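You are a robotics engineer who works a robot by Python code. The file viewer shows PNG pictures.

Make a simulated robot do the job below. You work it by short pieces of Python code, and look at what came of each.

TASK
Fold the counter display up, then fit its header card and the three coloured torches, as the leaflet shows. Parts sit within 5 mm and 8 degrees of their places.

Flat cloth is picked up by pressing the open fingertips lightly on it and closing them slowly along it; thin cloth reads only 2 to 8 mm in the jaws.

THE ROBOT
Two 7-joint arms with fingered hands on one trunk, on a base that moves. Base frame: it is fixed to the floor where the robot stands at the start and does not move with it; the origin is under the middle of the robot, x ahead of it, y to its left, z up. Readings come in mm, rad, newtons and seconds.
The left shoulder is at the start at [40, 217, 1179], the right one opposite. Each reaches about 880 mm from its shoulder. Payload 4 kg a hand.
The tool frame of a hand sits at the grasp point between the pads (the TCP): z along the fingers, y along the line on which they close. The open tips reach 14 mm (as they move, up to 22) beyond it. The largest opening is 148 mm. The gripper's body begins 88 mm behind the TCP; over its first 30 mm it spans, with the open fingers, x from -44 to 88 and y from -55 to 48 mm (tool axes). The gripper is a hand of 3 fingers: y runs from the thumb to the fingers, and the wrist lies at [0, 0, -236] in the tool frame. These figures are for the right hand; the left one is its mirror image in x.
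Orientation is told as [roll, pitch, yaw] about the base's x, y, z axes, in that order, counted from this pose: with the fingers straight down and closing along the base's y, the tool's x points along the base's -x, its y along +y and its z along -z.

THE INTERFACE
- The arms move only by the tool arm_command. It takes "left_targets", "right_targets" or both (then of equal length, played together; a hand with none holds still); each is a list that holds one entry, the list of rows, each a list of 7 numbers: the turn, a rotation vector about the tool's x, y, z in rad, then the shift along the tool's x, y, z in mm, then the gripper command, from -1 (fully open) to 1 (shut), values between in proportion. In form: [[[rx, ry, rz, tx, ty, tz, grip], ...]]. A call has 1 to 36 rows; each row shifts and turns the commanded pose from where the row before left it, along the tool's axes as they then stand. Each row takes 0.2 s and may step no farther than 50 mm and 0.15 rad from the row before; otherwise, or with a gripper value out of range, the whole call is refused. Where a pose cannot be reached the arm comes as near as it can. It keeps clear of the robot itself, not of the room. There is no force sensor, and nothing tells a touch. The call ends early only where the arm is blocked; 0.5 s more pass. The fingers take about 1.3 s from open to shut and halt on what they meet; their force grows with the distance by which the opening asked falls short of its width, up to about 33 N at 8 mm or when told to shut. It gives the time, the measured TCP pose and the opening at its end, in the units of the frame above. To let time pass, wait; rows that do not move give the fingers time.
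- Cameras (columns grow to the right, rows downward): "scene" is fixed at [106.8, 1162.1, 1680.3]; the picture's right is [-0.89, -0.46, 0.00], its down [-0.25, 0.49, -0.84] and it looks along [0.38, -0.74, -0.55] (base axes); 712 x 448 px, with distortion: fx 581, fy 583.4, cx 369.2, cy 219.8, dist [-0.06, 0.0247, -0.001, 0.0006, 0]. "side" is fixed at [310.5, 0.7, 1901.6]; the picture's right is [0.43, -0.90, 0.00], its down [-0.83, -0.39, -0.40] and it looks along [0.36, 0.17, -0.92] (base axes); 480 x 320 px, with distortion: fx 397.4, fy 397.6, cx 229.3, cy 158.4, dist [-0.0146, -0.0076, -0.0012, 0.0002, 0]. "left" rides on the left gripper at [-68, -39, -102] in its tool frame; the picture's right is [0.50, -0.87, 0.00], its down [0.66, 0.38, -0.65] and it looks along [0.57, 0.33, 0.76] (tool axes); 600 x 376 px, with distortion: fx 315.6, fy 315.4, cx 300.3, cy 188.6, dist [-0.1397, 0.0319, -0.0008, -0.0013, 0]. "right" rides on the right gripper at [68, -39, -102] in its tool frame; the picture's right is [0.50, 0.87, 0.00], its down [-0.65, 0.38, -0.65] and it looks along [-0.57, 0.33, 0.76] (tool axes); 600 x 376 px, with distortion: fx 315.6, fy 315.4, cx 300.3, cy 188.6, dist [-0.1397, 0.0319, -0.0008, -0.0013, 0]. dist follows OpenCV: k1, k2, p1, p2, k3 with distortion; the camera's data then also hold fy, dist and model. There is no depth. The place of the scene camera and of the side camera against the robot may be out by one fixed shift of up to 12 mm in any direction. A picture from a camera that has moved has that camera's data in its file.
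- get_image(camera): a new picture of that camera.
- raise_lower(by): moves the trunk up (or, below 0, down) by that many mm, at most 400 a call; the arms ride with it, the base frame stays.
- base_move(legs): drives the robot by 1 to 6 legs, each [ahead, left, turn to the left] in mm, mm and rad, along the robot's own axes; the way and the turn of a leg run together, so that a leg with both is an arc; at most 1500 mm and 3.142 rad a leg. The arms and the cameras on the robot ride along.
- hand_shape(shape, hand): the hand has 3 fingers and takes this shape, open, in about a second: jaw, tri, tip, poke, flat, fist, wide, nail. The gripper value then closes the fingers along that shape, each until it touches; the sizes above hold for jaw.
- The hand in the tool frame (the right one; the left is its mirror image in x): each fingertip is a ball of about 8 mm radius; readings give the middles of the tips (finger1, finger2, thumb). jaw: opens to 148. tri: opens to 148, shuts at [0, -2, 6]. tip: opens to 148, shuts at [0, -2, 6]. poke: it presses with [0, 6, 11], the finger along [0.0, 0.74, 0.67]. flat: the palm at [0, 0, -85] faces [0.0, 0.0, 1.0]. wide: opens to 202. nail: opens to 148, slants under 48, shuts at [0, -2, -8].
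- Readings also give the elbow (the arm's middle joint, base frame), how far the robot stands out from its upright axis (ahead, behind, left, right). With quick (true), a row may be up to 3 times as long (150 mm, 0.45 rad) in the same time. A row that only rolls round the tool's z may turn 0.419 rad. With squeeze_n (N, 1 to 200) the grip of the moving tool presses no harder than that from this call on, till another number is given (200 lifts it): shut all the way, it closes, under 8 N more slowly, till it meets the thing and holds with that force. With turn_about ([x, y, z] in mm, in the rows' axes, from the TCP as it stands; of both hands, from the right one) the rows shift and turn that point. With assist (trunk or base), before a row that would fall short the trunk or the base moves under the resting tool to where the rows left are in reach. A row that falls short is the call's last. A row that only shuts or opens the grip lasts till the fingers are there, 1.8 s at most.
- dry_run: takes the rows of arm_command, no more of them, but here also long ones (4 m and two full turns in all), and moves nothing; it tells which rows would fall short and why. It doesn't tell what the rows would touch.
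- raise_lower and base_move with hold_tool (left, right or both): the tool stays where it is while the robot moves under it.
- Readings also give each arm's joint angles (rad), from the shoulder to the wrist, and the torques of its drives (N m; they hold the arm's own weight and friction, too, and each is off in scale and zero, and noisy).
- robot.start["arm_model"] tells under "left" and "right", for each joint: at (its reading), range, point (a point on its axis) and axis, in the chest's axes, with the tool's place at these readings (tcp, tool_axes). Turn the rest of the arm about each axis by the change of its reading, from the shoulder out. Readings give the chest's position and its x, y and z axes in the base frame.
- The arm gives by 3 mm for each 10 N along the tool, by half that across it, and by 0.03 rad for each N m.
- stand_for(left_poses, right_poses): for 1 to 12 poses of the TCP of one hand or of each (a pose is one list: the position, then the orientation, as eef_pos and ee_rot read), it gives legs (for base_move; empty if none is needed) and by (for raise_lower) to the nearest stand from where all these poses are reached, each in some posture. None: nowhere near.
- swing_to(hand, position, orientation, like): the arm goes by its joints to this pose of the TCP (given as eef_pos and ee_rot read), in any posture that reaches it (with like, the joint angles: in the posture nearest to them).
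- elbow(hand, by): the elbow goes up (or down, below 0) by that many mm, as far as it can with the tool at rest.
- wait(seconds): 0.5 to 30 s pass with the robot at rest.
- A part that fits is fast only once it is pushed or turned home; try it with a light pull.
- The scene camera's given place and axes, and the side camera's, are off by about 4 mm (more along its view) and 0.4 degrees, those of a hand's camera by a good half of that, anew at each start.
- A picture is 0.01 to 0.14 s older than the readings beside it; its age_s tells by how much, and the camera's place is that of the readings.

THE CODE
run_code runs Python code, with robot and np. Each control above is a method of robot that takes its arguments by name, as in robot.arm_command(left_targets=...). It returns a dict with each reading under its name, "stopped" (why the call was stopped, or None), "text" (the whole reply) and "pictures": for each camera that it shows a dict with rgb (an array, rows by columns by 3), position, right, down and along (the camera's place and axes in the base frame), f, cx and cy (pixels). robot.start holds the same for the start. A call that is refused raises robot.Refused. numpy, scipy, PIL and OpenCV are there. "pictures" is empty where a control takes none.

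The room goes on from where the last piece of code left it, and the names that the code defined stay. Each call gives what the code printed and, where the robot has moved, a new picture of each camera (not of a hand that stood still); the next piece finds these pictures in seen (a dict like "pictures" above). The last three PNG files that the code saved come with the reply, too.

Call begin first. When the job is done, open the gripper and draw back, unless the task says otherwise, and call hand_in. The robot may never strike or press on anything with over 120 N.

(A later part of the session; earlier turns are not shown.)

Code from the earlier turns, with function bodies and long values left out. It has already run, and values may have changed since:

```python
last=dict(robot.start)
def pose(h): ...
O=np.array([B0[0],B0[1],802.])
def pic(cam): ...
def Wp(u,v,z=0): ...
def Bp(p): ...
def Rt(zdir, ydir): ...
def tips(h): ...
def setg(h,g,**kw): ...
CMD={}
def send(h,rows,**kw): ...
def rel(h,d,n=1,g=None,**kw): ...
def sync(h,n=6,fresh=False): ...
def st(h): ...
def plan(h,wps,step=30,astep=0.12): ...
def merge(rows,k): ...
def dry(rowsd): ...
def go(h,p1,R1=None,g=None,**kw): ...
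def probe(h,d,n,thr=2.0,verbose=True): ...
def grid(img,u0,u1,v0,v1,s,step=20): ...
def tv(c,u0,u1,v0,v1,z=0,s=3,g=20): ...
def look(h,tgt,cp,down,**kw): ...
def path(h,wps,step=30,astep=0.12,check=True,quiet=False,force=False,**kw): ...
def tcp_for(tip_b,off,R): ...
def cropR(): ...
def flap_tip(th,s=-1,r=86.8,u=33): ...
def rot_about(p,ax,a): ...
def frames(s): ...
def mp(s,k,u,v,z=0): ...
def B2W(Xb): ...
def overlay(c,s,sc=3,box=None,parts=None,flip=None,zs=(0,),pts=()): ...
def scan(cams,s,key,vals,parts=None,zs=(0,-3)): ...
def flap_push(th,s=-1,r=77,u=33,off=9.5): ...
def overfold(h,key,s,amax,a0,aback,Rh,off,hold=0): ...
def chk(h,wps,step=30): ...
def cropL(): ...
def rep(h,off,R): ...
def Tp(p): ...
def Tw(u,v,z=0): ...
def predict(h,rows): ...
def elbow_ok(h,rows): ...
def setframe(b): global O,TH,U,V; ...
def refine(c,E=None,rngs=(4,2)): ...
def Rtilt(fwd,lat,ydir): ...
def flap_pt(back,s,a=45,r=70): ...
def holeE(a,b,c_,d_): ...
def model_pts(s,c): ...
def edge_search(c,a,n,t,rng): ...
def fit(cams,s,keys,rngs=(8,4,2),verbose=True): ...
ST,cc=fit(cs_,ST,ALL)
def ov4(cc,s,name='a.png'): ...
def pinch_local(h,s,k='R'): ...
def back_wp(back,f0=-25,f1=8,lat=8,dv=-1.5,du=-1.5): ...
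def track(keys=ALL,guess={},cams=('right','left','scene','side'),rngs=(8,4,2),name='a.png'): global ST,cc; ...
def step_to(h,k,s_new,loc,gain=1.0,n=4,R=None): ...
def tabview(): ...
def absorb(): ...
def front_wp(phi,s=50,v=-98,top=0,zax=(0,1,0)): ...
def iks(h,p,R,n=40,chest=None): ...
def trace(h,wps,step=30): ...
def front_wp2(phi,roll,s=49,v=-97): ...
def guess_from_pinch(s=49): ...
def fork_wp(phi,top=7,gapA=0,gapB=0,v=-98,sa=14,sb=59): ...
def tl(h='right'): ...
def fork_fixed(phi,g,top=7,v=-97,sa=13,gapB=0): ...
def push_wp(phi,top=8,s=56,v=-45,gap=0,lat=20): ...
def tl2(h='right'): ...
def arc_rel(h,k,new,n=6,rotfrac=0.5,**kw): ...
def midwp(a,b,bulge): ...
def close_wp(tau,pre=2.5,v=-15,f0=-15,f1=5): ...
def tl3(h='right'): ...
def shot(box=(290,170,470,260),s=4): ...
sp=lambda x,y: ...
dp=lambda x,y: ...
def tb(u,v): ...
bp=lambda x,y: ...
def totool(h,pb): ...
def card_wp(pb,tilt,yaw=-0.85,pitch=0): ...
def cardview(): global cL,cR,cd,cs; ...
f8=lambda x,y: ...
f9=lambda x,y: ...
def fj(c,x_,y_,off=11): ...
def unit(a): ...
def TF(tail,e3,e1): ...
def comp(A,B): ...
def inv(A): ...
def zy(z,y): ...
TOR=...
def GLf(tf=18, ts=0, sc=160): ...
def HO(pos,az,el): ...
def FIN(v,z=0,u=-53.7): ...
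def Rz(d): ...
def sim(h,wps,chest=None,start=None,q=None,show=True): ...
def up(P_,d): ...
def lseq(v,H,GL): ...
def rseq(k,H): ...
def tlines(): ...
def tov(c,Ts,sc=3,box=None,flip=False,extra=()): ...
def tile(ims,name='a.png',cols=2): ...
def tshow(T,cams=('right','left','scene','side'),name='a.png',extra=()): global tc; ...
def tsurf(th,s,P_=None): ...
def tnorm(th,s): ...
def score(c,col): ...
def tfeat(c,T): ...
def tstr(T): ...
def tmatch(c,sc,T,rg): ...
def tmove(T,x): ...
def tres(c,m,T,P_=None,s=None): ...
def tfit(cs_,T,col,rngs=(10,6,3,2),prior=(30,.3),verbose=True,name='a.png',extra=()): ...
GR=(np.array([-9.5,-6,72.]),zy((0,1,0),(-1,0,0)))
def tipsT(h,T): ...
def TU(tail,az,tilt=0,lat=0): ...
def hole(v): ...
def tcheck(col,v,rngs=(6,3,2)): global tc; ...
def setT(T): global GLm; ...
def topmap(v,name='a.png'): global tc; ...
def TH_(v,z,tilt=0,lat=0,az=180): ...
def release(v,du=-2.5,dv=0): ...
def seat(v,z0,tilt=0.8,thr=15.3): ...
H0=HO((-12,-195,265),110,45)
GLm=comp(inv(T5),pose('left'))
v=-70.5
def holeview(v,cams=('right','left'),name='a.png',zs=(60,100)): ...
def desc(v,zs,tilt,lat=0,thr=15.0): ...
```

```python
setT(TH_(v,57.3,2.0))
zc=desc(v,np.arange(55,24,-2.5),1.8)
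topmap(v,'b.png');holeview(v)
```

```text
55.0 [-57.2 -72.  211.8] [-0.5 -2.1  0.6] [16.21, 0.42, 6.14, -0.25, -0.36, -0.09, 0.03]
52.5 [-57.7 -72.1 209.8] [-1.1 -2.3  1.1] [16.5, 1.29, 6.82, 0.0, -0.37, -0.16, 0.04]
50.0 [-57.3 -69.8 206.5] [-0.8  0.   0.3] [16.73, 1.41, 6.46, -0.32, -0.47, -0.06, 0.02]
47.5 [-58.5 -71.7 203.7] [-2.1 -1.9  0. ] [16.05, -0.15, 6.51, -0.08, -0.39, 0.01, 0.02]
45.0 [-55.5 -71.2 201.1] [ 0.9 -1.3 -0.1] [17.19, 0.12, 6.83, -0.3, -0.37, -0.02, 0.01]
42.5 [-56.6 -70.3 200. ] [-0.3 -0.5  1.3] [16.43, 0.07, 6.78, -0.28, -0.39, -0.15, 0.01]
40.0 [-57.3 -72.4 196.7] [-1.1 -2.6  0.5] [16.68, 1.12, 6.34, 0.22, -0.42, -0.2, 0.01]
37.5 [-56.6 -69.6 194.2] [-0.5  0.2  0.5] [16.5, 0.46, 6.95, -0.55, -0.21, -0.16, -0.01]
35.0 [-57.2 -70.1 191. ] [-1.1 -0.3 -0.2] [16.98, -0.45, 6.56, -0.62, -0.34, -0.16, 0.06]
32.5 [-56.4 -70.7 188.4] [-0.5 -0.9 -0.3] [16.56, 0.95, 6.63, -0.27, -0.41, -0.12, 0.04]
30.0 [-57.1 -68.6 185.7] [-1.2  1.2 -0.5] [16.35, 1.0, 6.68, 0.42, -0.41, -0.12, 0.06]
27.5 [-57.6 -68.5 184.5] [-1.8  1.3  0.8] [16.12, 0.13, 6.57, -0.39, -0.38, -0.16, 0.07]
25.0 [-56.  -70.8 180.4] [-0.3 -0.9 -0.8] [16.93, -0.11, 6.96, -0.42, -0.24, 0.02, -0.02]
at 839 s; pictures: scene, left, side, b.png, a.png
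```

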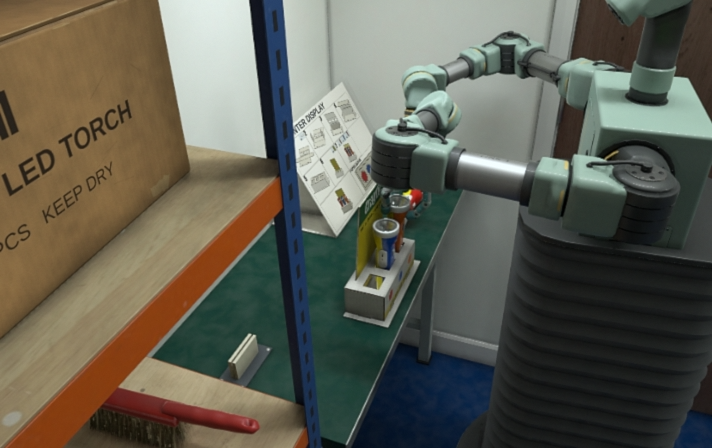

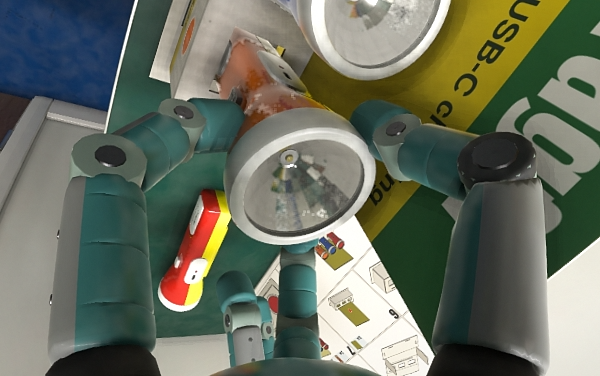

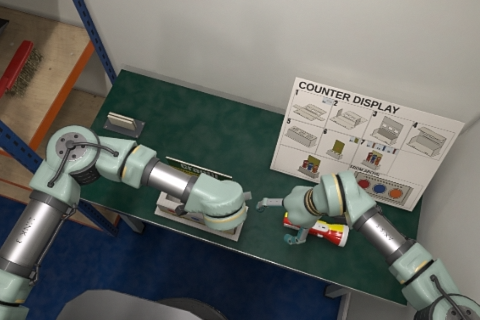

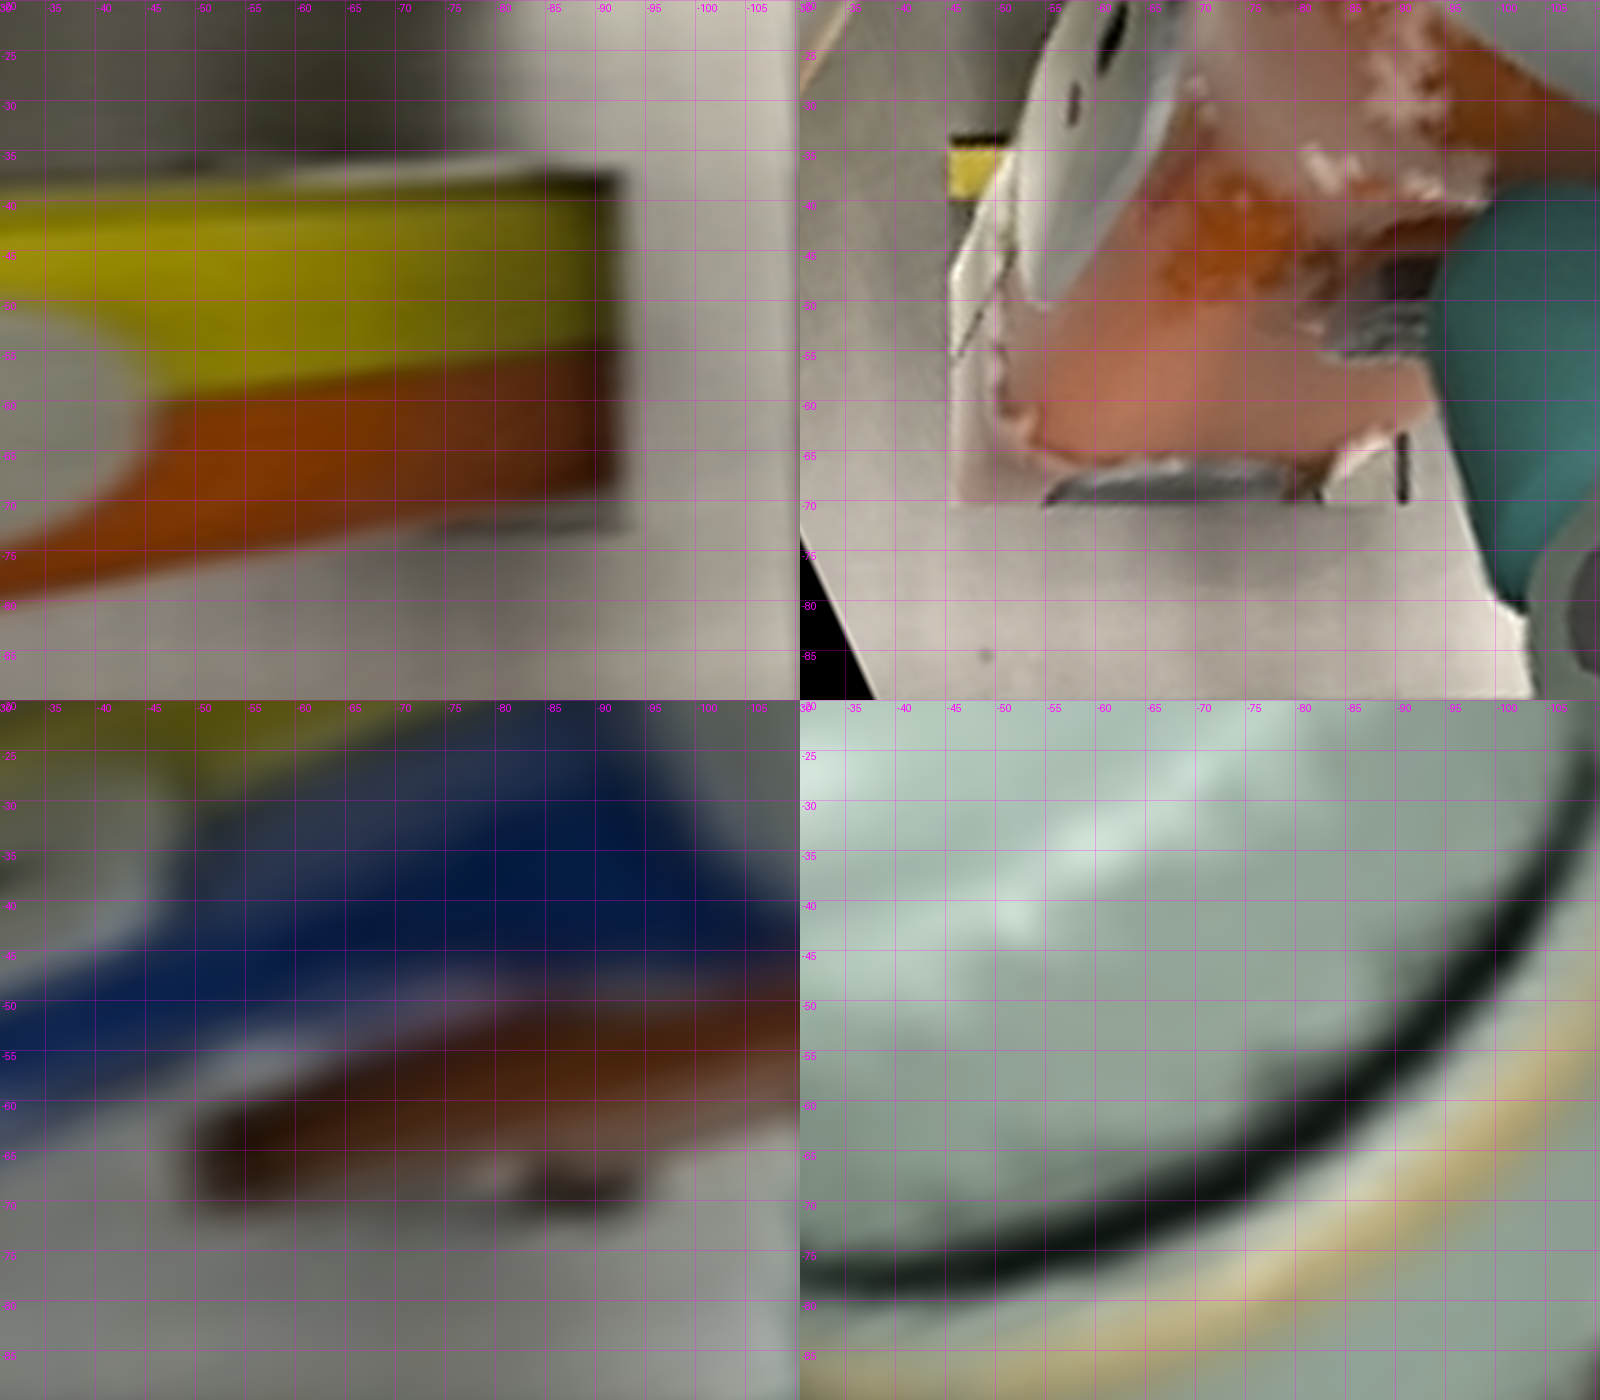

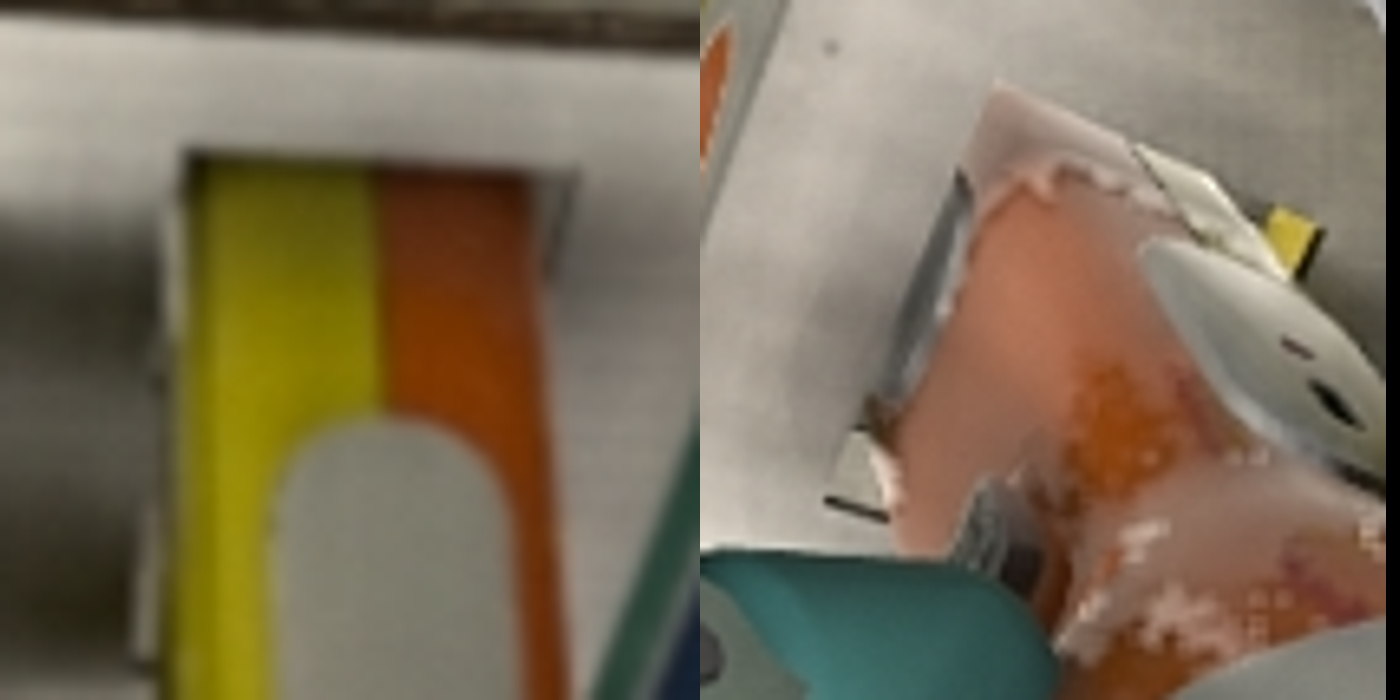

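```python
zc=desc(v,[22,19,16,13,10,8],lambda z:1.0+0.8*z/25)
tc={k:pic(k) for k in ('right','left','scene')}
print([Bp(pose('left')[0]+pose('left')[1]@np.array(t)).round(1) for t in last['left_fingertips']])
tile([tov(tc['right'],[],2.4,(170,60,430,376))[::-1,::-1],tov(tc['left'],[],2.4,(200,0,520,300)),tov(tc['scene'],[],5,(335,165,445,320))],'a.png',cols=3)
```

```text
22 [-55.8 -70.3 178.6] [-0.3 -0.5  0.4] [16.81, -0.34, 6.6, 0.0, -0.38, -0.07, 0.02]
19 [-54.7 -70.  175.9] [ 0.5 -0.2  0.7] [16.24, 0.83, 6.52, -0.08, -0.34, -0.17, -0.02]
16 [-55.7 -71.  173.1] [-0.8 -1.2  0.9] [17.42, -0.42, 7.01, 0.08, -0.2, -0.02, -0.07]
13 [-56.1 -69.2 171.4] [-1.5  0.7  2.2] [16.53, -0.15, 6.25, 0.31, -0.35, -0.11, 0.05]
10 [-57.  -70.7 167.2] [-2.6 -0.8  1. ] [16.66, -0.1, 6.76, 0.12, -0.38, -0.14, -0.02]
8 [-56.5 -71.1 165.4] [-2.2 -1.3  1.2] [16.67, -0.09, 6.52, 0.72, -0.43, -0.1, 0.11]
[array([-84.2, -70.2, 151.4]), array([-40.4, -98.3, 161.8]), array([-39.7, -43.8, 169.7])]
at 844 s; pictures: scene, left, side
```

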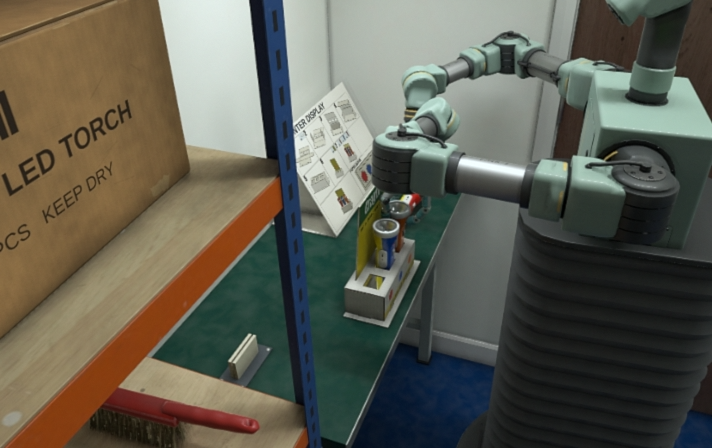

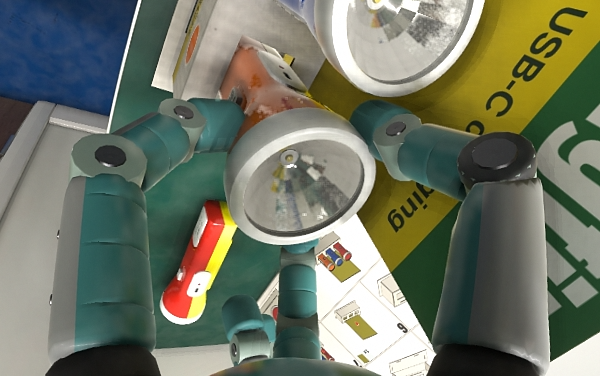

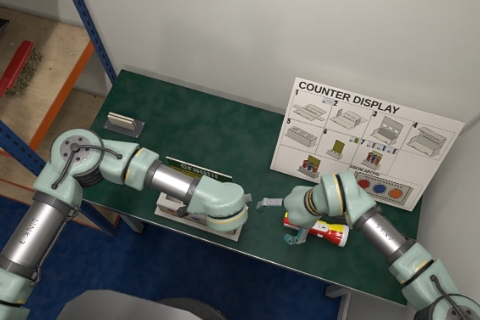

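```python
zc=desc(v,[6,4,2,0,-2,-4,-6],0.8,thr=15.3)
tc={k:pic(k) for k in ('right','left','scene')}
print([Bp(pose('left')[0]+pose('left')[1]@np.array(t)).round(1) for t in last['left_fingertips']])
tile([tov(tc['right'],[],2.2,(170,60,430,376))[::-1,::-1],tov(tc['left'],[],2.0,(200,0,520,300)),tov(tc['scene'],[],4.5,(335,165,445,320))],'a.png',cols=3)
```

```text
6 [-55.6 -70.  162.1] [-2.1 -0.2 -0.1] [16.69, 0.54, 7.04, 0.01, -0.19, -0.09, -0.04]
4 [-54.9 -70.3 160. ] [-1.4 -0.5 -0.2] [17.25, 0.17, 6.57, 0.67, -0.32, -0.04, 0.1]
2 [-55.1 -69.7 158.9] [-1.7  0.2  0.7] [16.82, 0.36, 6.18, 0.71, -0.32, -0.16, 0.09]
0 [-54.  -68.6 157.3] [-0.5  1.2  1.1] [16.57, -0.24, 6.76, -0.23, -0.35, -0.08, 0.08]
-2 [-53.8 -68.9 156.9] [-0.4  0.9  2.7] [15.68, -0.57, 5.82, 0.0, -0.24, -0.19, 0.07]
-4 [-53.9 -68.9 156.8] [-0.5  0.9  4.6] [13.98, -0.14, 5.04, 1.07, 0.0, -0.22, 0.1]
contact
[array([-81.8, -68.1, 143. ]), array([-37.8, -96.1, 153.2]), array([-37.1, -41.6, 160.8])]
at 846 s; pictures: scene, left, side, a.png
```

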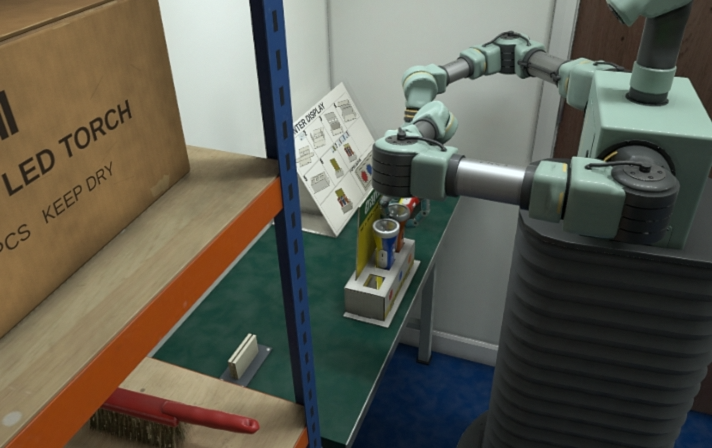

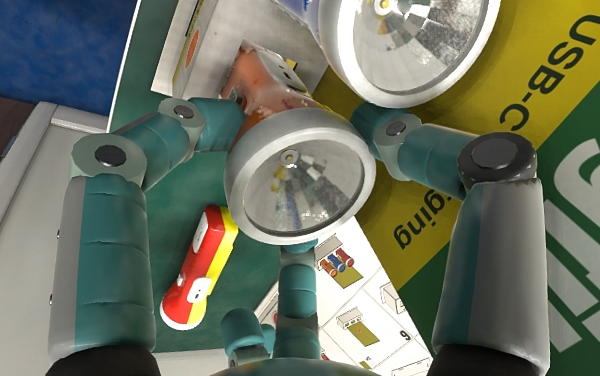

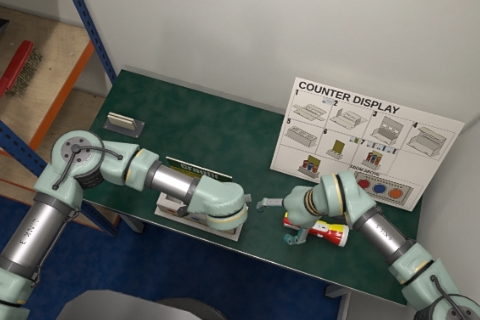

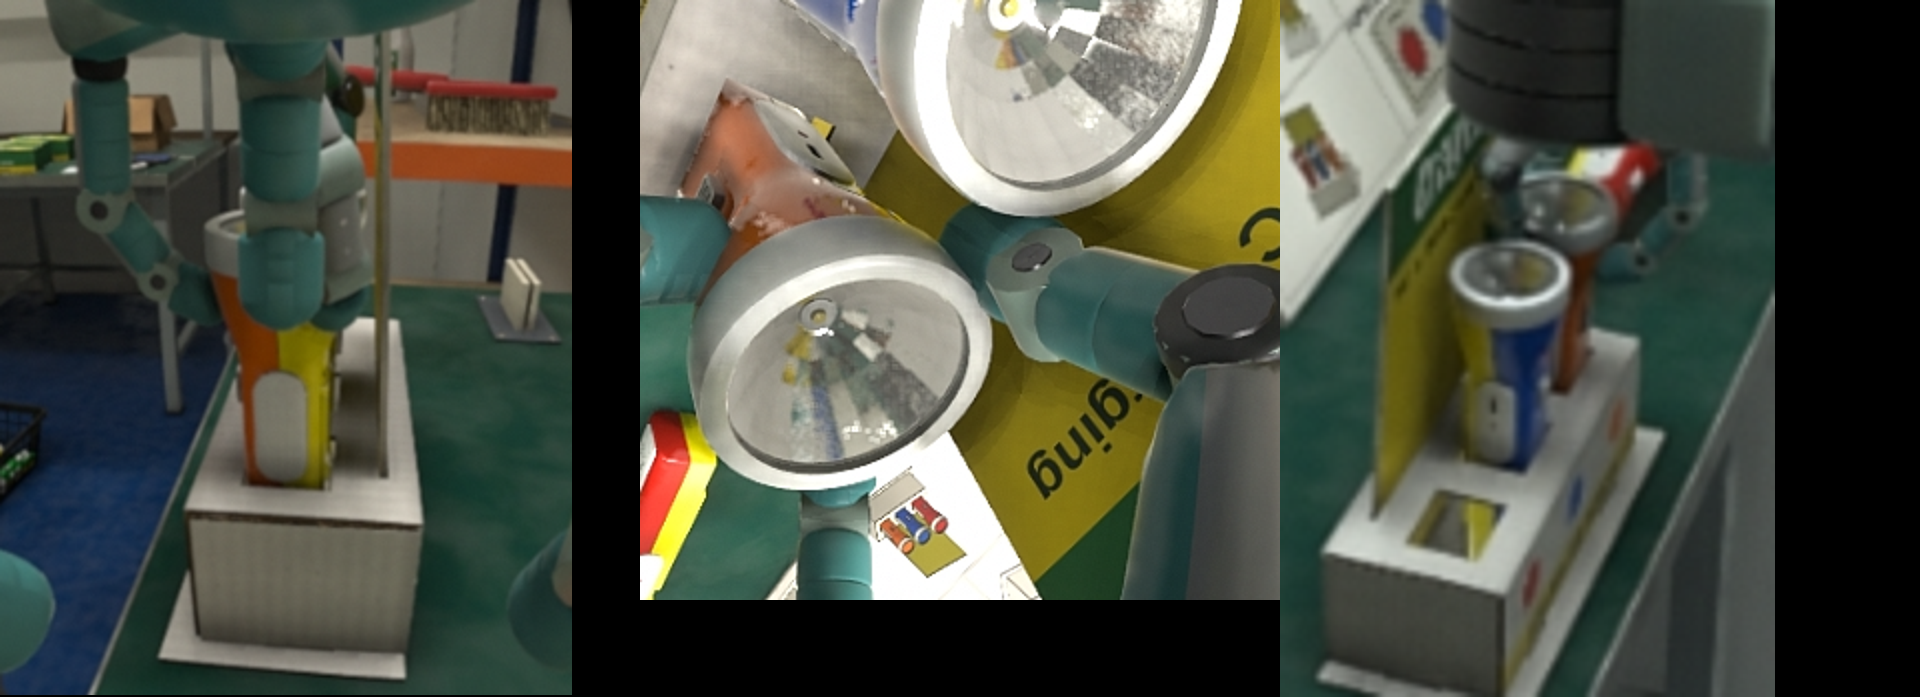

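```python
def wt(h='left'): return [Bp(pose(h)[0]+pose(h)[1]@np.array(t)).round(1).tolist() for t in last[h+'_fingertips']]
def look3(name='a.png'):
    global tc
    tc={k:pic(k) for k in ('right','left','scene')}
    tile([tov(tc['right'],[],2.2,(170,60,430,376))[::-1,::-1],tov(tc['left'],[],1.75,(140,0,500,376)),tov(tc['scene'],[],4.5,(335,165,445,320))],name,cols=3)
rel('left',(0,-0.8,3.2));print(wt(),last['left_joint torques'])
setg('left',0.33);print(wt(),last['left_opening'])
setg('left',0.25);print(wt(),last['left_opening'])
rel('left',(-1.5,-1.3,1.5),g=0.16);print(wt(),last['left_opening'])
rel('left',(-1.7,-1.5,1.5),g=0.07);print(wt(),last['left_opening']);st('left')
look3()
```

```text
[[-81.8, -68.1, 143.2], [-37.8, -96.1, 153.2], [-37.1, -41.7, 160.9]] [16.51, -0.41, 6.39, 0.87, -0.04, 0.05, -0.07]
[[-83.4, -66.8, 143.6], [-36.7, -96.3, 153.9], [-37.4, -40.8, 160.1]] 51.9
[[-84.5, -69.8, 142.8], [-35.4, -99.6, 154.5], [-35.3, -38.8, 160.4]] 54.8
[[-90.4, -71.0, 143.4], [-38.1, -103.6, 154.1], [-36.4, -38.0, 162.1]] 61.2
[[-95.0, -71.2, 143.1], [-35.8, -108.4, 157.3], [-36.7, -37.2, 165.1]] 68.1
left at [-57.6 -73.4 160.3] err [-1.1  0.   1.9] ang 0.006 open 68.1 elbow [-143.  172.  426.] q [1.6, -0.0, -1.7, 1.7, -2.5, 1.9, 2.1]
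at 850 s; pictures: scene, left, side, a.png
```

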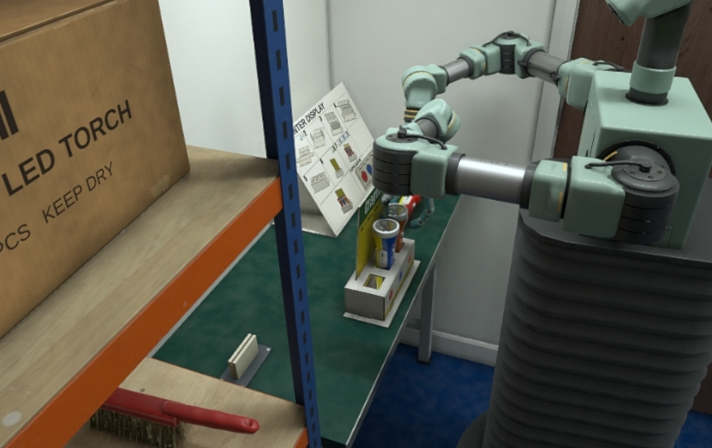

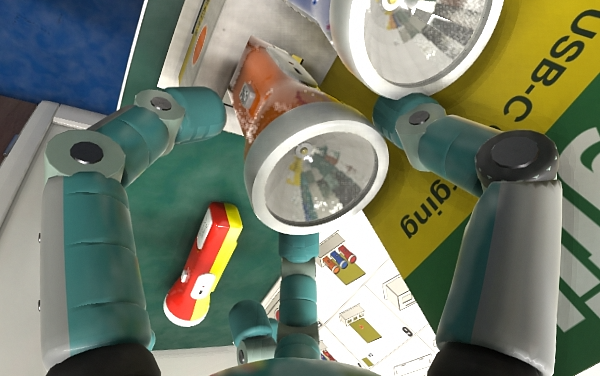

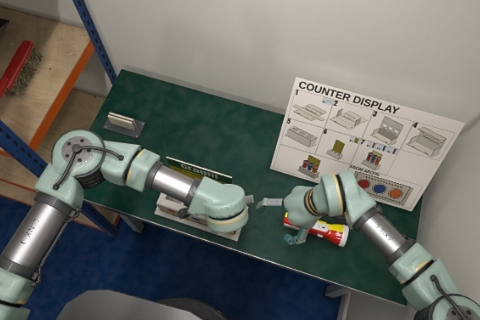

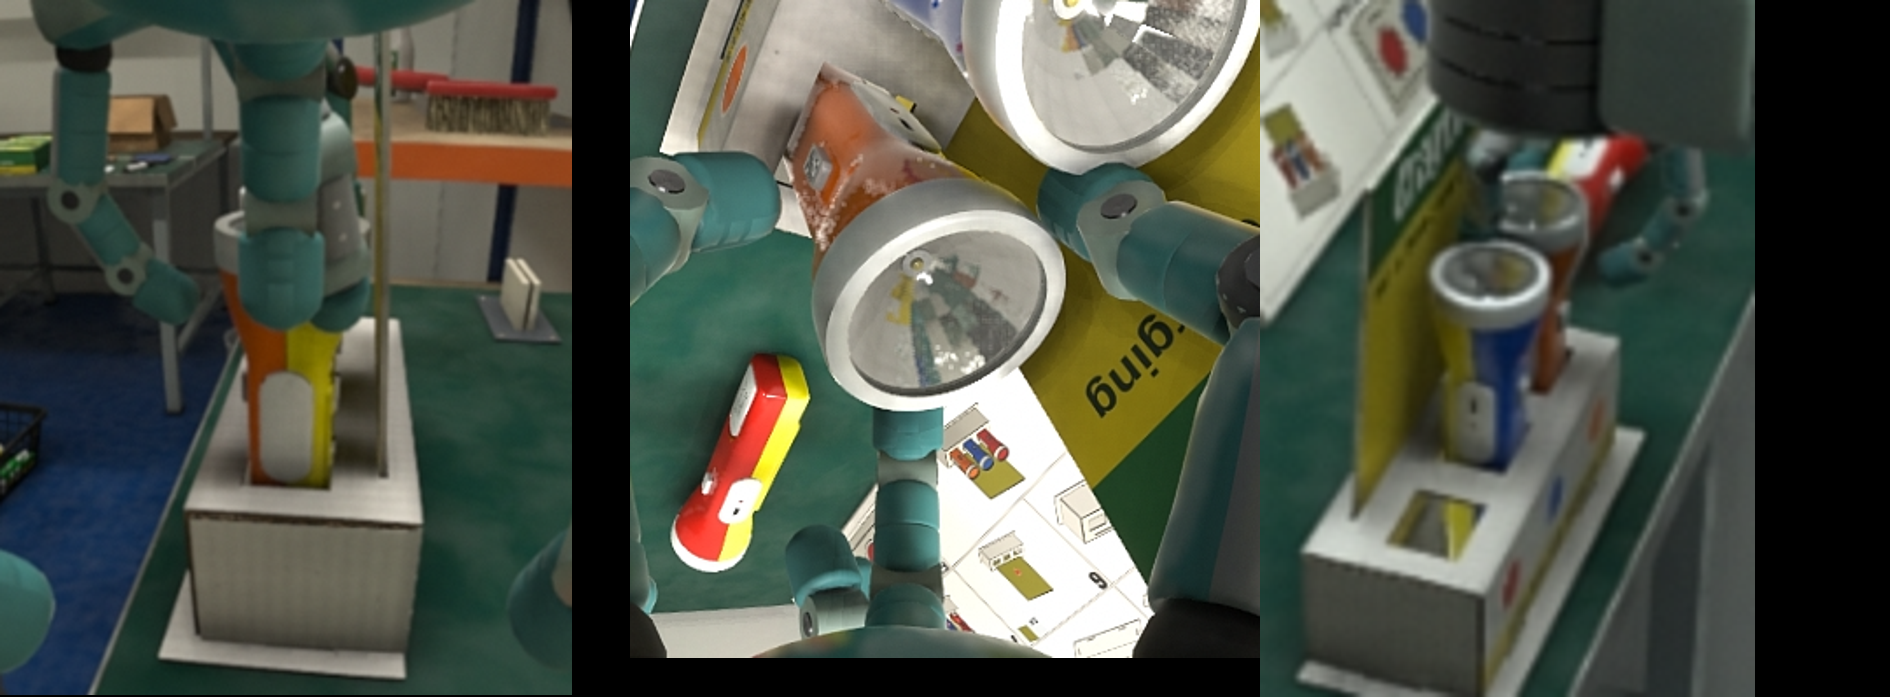

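```python
rel('left',(0,0,14),n=3);print(wt(),last['left_joint torques'])
look3()
```

```text
[[-96.7, -71.4, 156.2], [-35.8, -109.1, 170.1], [-36.4, -37.1, 178.2]] [16.61, -0.26, 6.44, 0.53, -0.07, 0.03, -0.05]
at 850 s; pictures: scene, left, side, a.png
```

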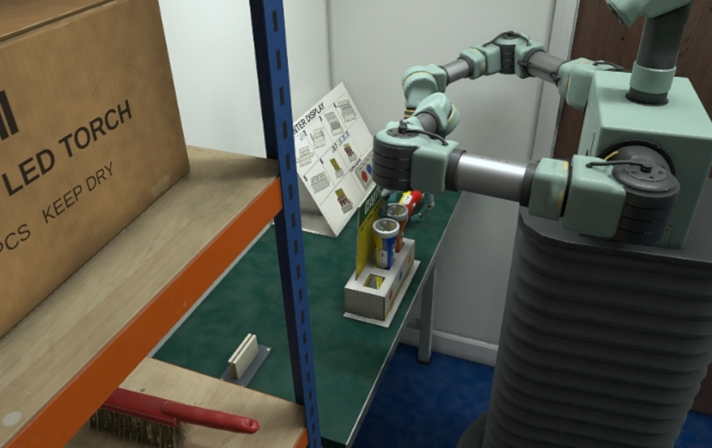

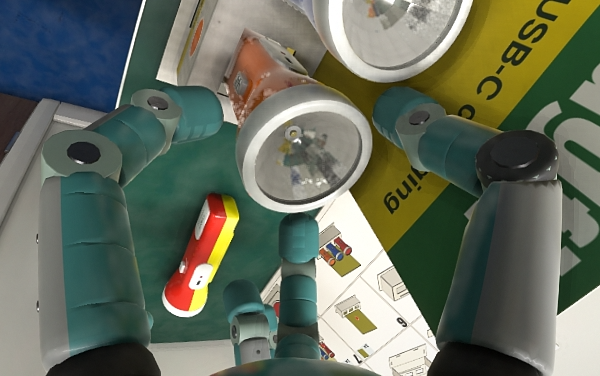

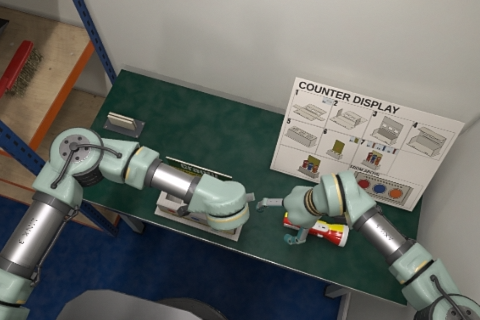

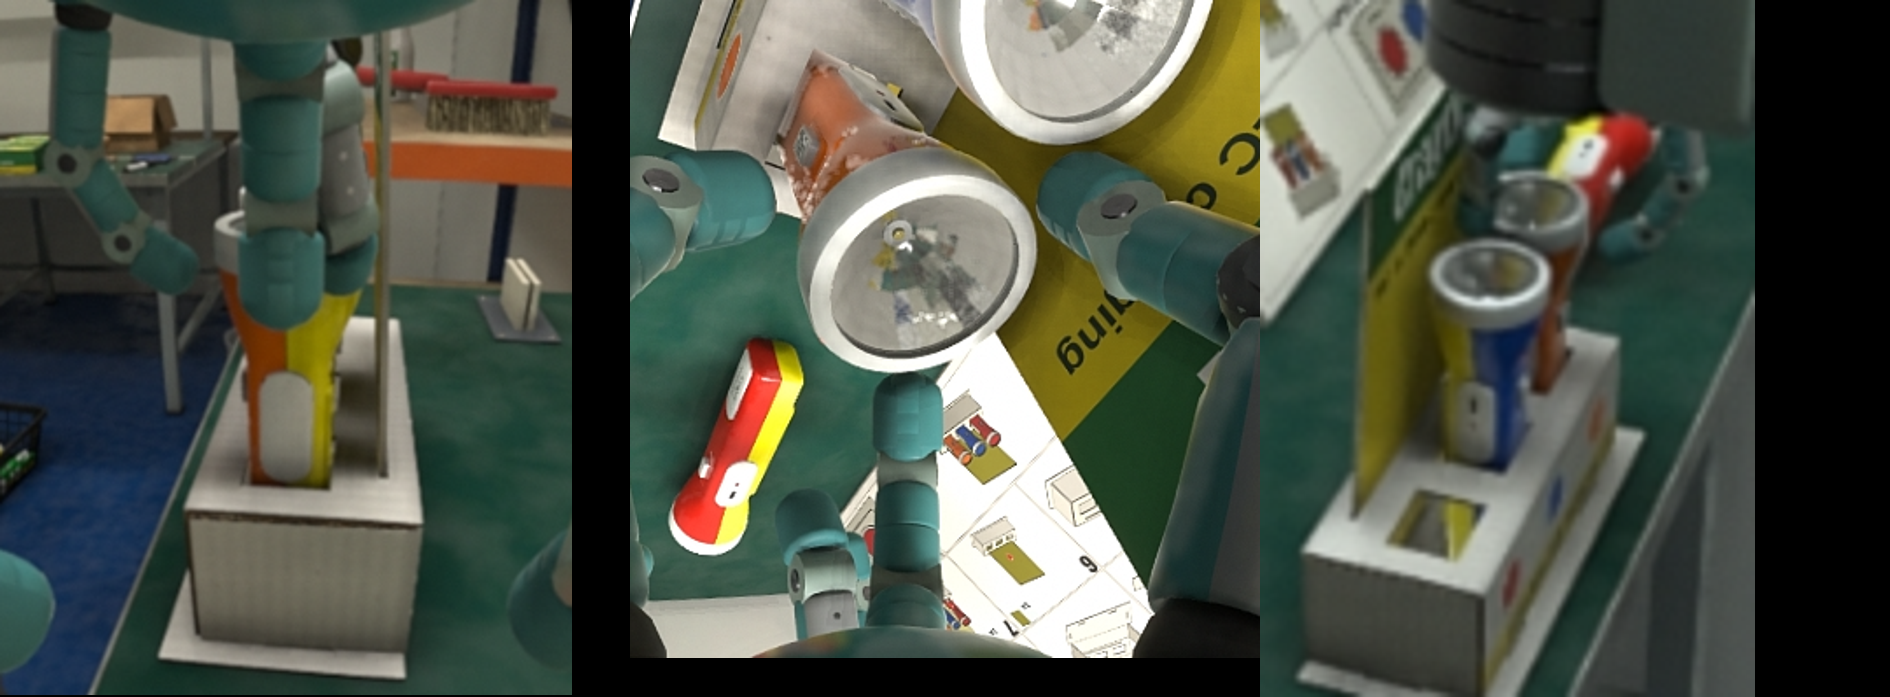

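```python
rel('left',(-4,0,26),n=4);rel('left',(-30,0,25),n=4)
path('left',[(Wp(-150,-20,290),None,-0.2)],step=15)
track(['du','dv','yaw'],rngs=(4,3,2),name='b.png')
To_=tfit(list(cc.values()) if isinstance(cc,dict) else cc,FIN(-70.5),'orange',rngs=(6,3,2),prior=(6,.1))
g=comp(TOR['red'],GR)
W_=[(Wp(-10,-220,190),Rt((0,0.1,-1),(-1,0,0)),-0.3),(Wp(-10,-260,190),Rt((0,0,-1),(0,-1,0)),-0.3),(*up(g,(0,0,90)),0.05)]
sim('right',W_+[g,up(g,(0,0,120)),(Wp(-5,-265,170),Rt((0,0,-1),(0,-1,0))),(Wp(-10,-250,220),Rt((0,0,-1),(-1,-.3,0))),comp(H0,GR)])
```

```text
left at [-151.1  -18.7  293.3] err [-1.1  1.3  3.3] ang 0.005 open 87.4 elbow [-159.  226.  519.] q [1.8, 0.1, -1.5, 2.1, -2.3, 2.2, 2.2]
{'du': -0.2, 'dv': -0.1, 'yaw': 0.1}
{'right': ['base:49/49', 'top:35/54', 'R:41/42'], 'left': ['base:45/45', 'top:59/74', 'front:9/11'], 'scene': ['base:104/104', 'top:118/118', 'front:27/28', 'L:9/9'], 'side': ['base:64/64', 'top:69/78']}
n [46, 52, 48, 24] med res 0.40 tail [-53.5 -68.3  -0.3] head [-53.6 -70.  172.2] e1 [-1.   -0.01 -0.  ]
   [ -10. -220.  190.] q [1.7, 0.8, -1.8, 1.7, -1.9, 1.6, 0.5] m 0.74 e 0 elbow [-177. -484.  466.] cl -506
   [ -10. -260.  190.] q [1.9, 0.8, -2.0, 1.7, -1.9, 1.5, -1.1] m 0.54 e 0 elbow [-185. -487.  496.] cl -487
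   [   5. -301.  118.] q [1.8, 0.8, -2.2, 1.6, -1.8, 1.3, -2.7] m 0.34 e 0 elbow [-178. -483.  476.] cl -487
   [   5. -301.   28.] q [1.6, 0.7, -2.2, 1.5, -1.9, 1.2, -2.6] m 0.37 e 0 elbow [-165. -468.  420.] cl -477
   [   5. -301.  148.] q [1.9, 0.8, -2.2, 1.7, -1.8, 1.4, -2.7] m 0.31 e 0 elbow [-183. -485.  493.] cl -485
   [  -5. -265.  170.] q [1.8, 0.8, -2.0, 1.7, -1.9, 1.5, -1.1] m 0.39 e 0 elbow [-182. -486.  486.] cl -486
   [ -10. -250.  220.] q [1.8, 0.8, -1.9, 1.7, -1.9, 1.7, 0.2] m 0.55 e 0 elbow [-184. -485.  498.] cl -486
   [ -12. -195.  265.] q [1.6, 0.9, -1.6, 1.4, -1.3, 1.6, -0.3] m 0.74 e 0 elbow [-197. -511.  437.] cl -511
at 855 s; pictures: scene, left, side, b.png, a.png
```

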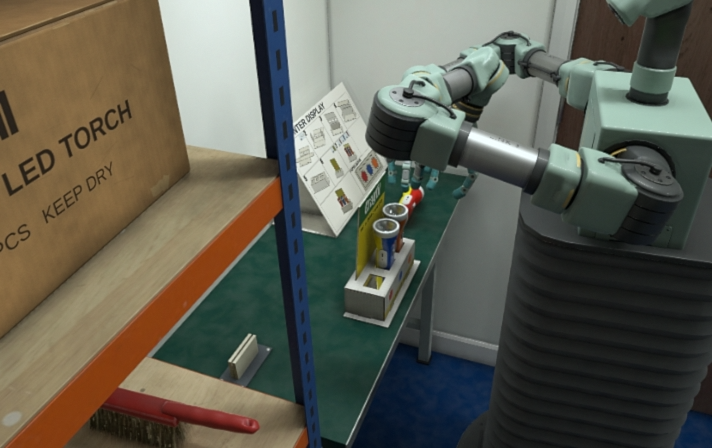

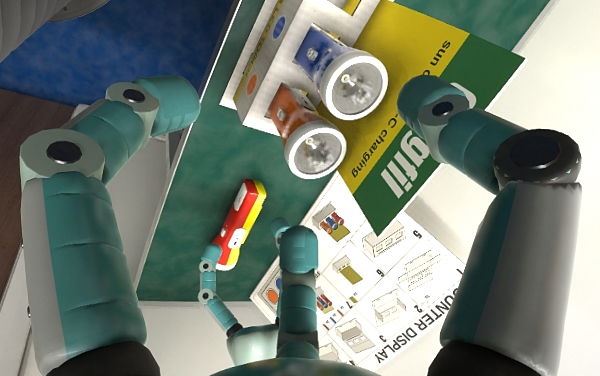

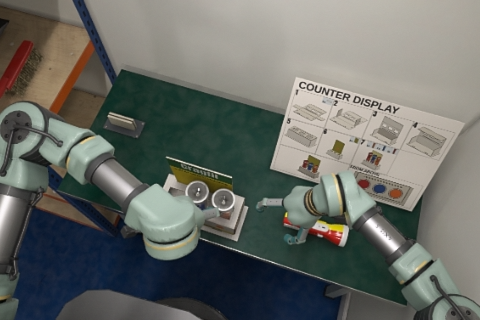

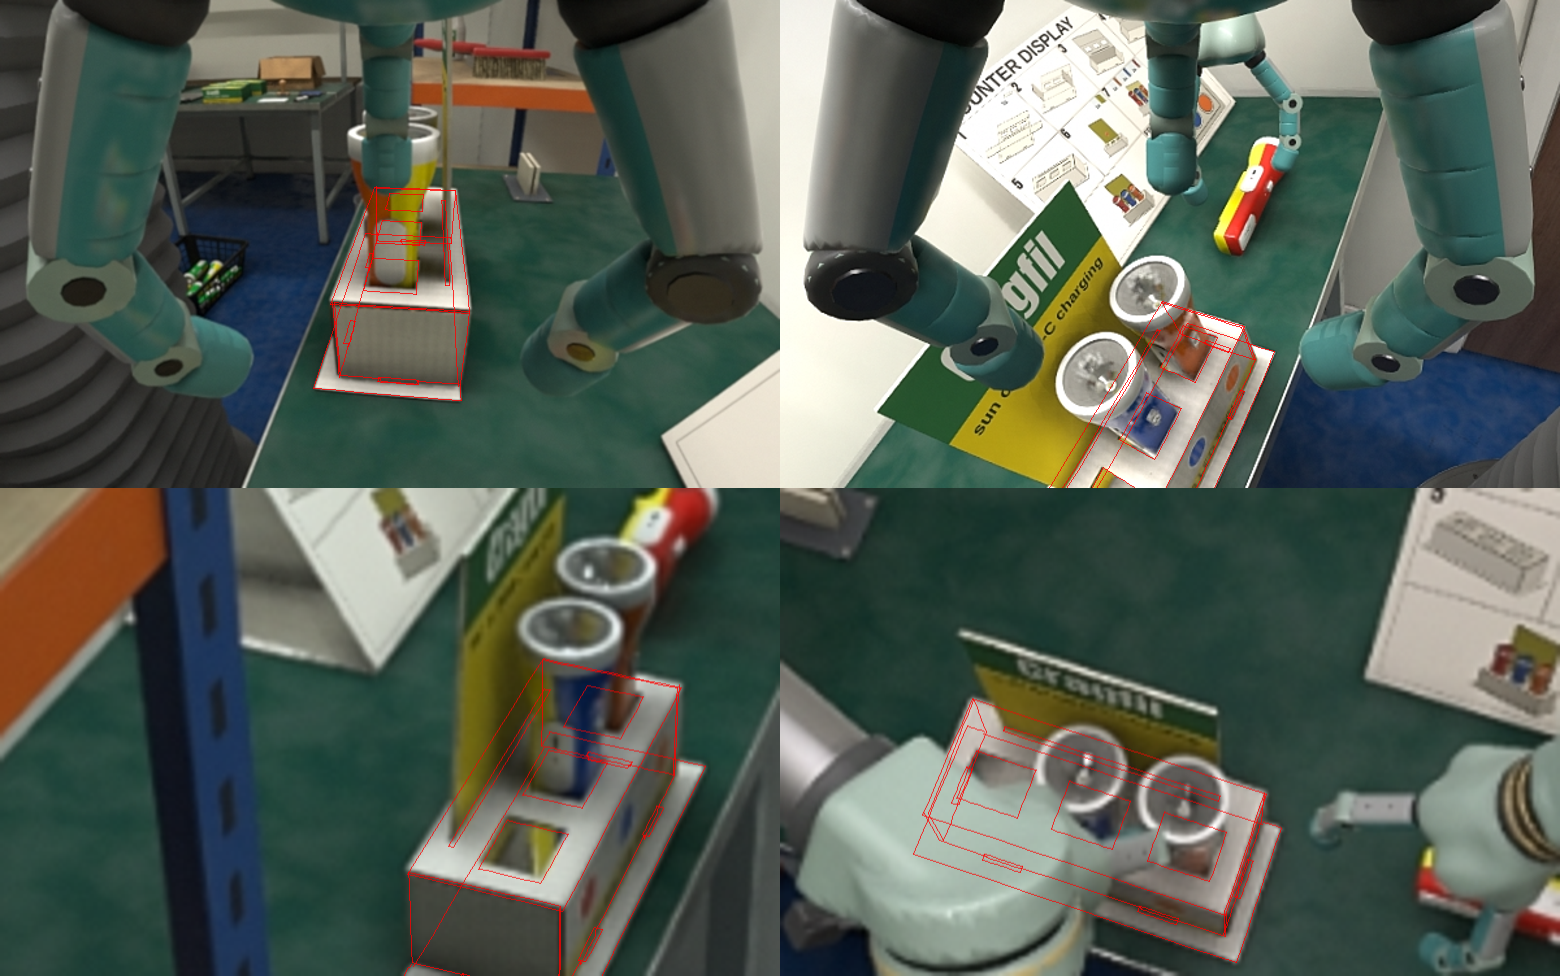

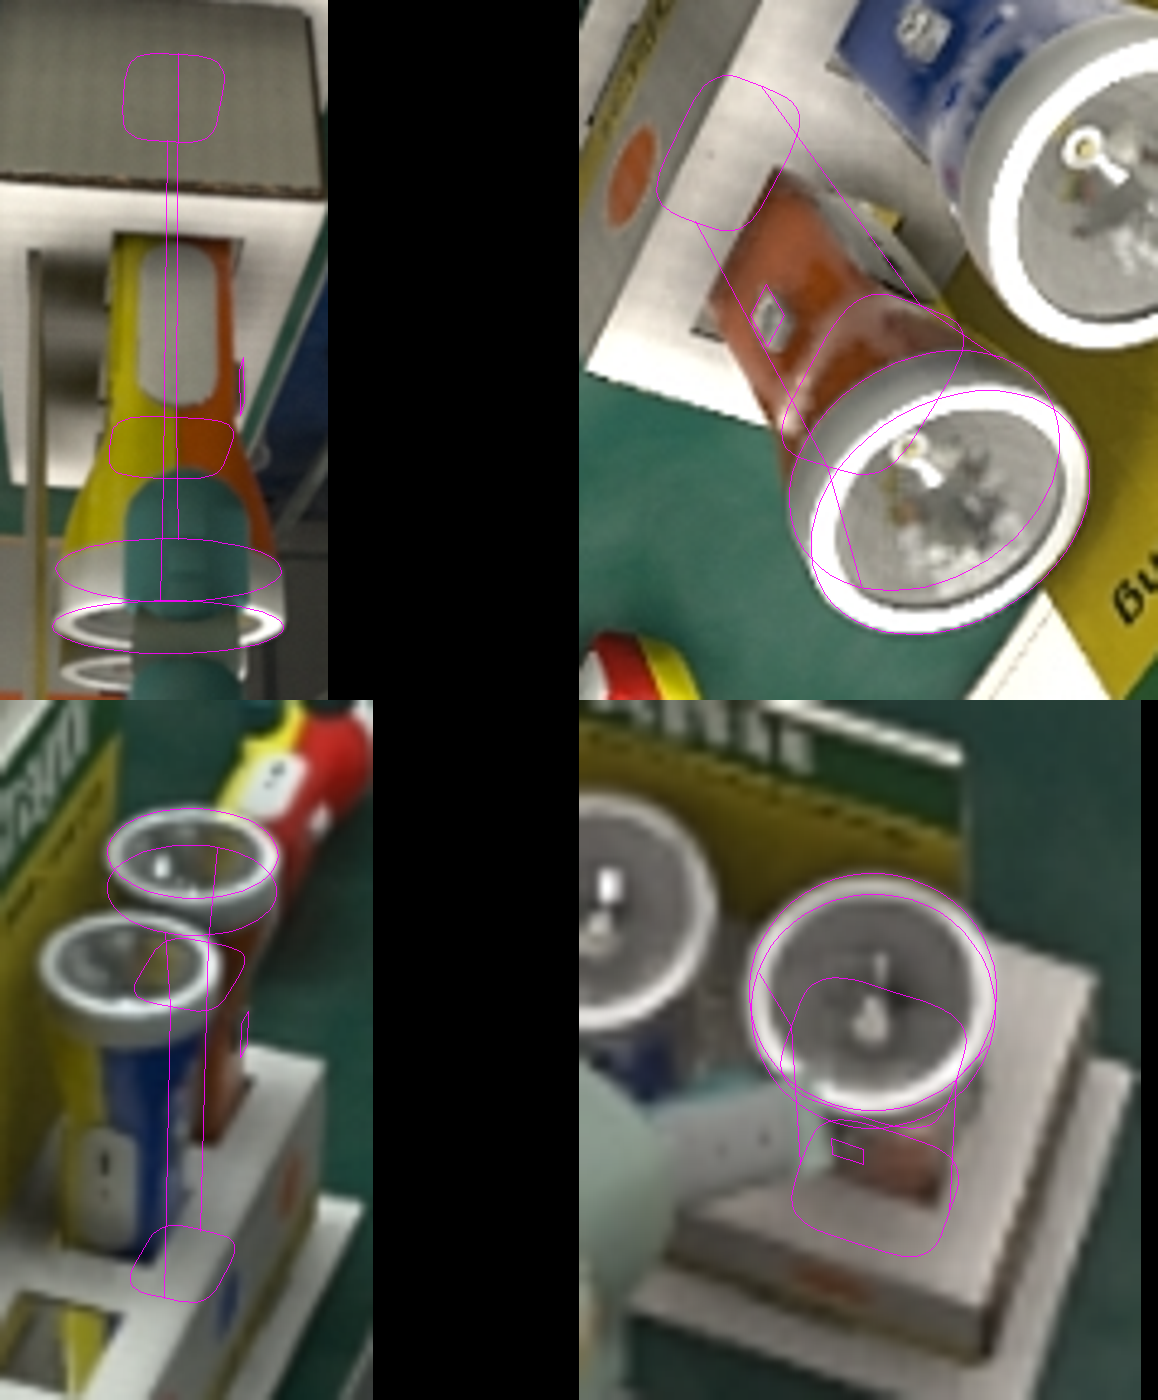

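```python
path('right',W_,step=20,astep=0.1)
cs={k:pic(k) for k in ('right','side','left','scene')}
Tr=tfit(list(cs.values()),TOR['red'],'red',prior=(6,.1),rngs=(6,3,2));print(tstr(TOR['red']))
```

```text
right at [   7.3 -300.4  116.4] err [ 2.   0.4 -1.2] ang 0.009 open 70.7 elbow [-182. -460.  474.] q [1.8, 0.8, -2.2, 1.7, -1.8, 1.3, -2.7]
n [84, 117, 123, 62] med res 0.45 tail [  -4.6 -230.3   15.3] head [  -1.4 -402.6   24.6] e1 [-1.   -0.02  0.01]
tail [  -5.5 -229.3   18.5] head [  -2.2 -401.6   26. ] e1 [-1.   -0.02  0.  ]
at 863 s; pictures: scene, right, side, a.png
```

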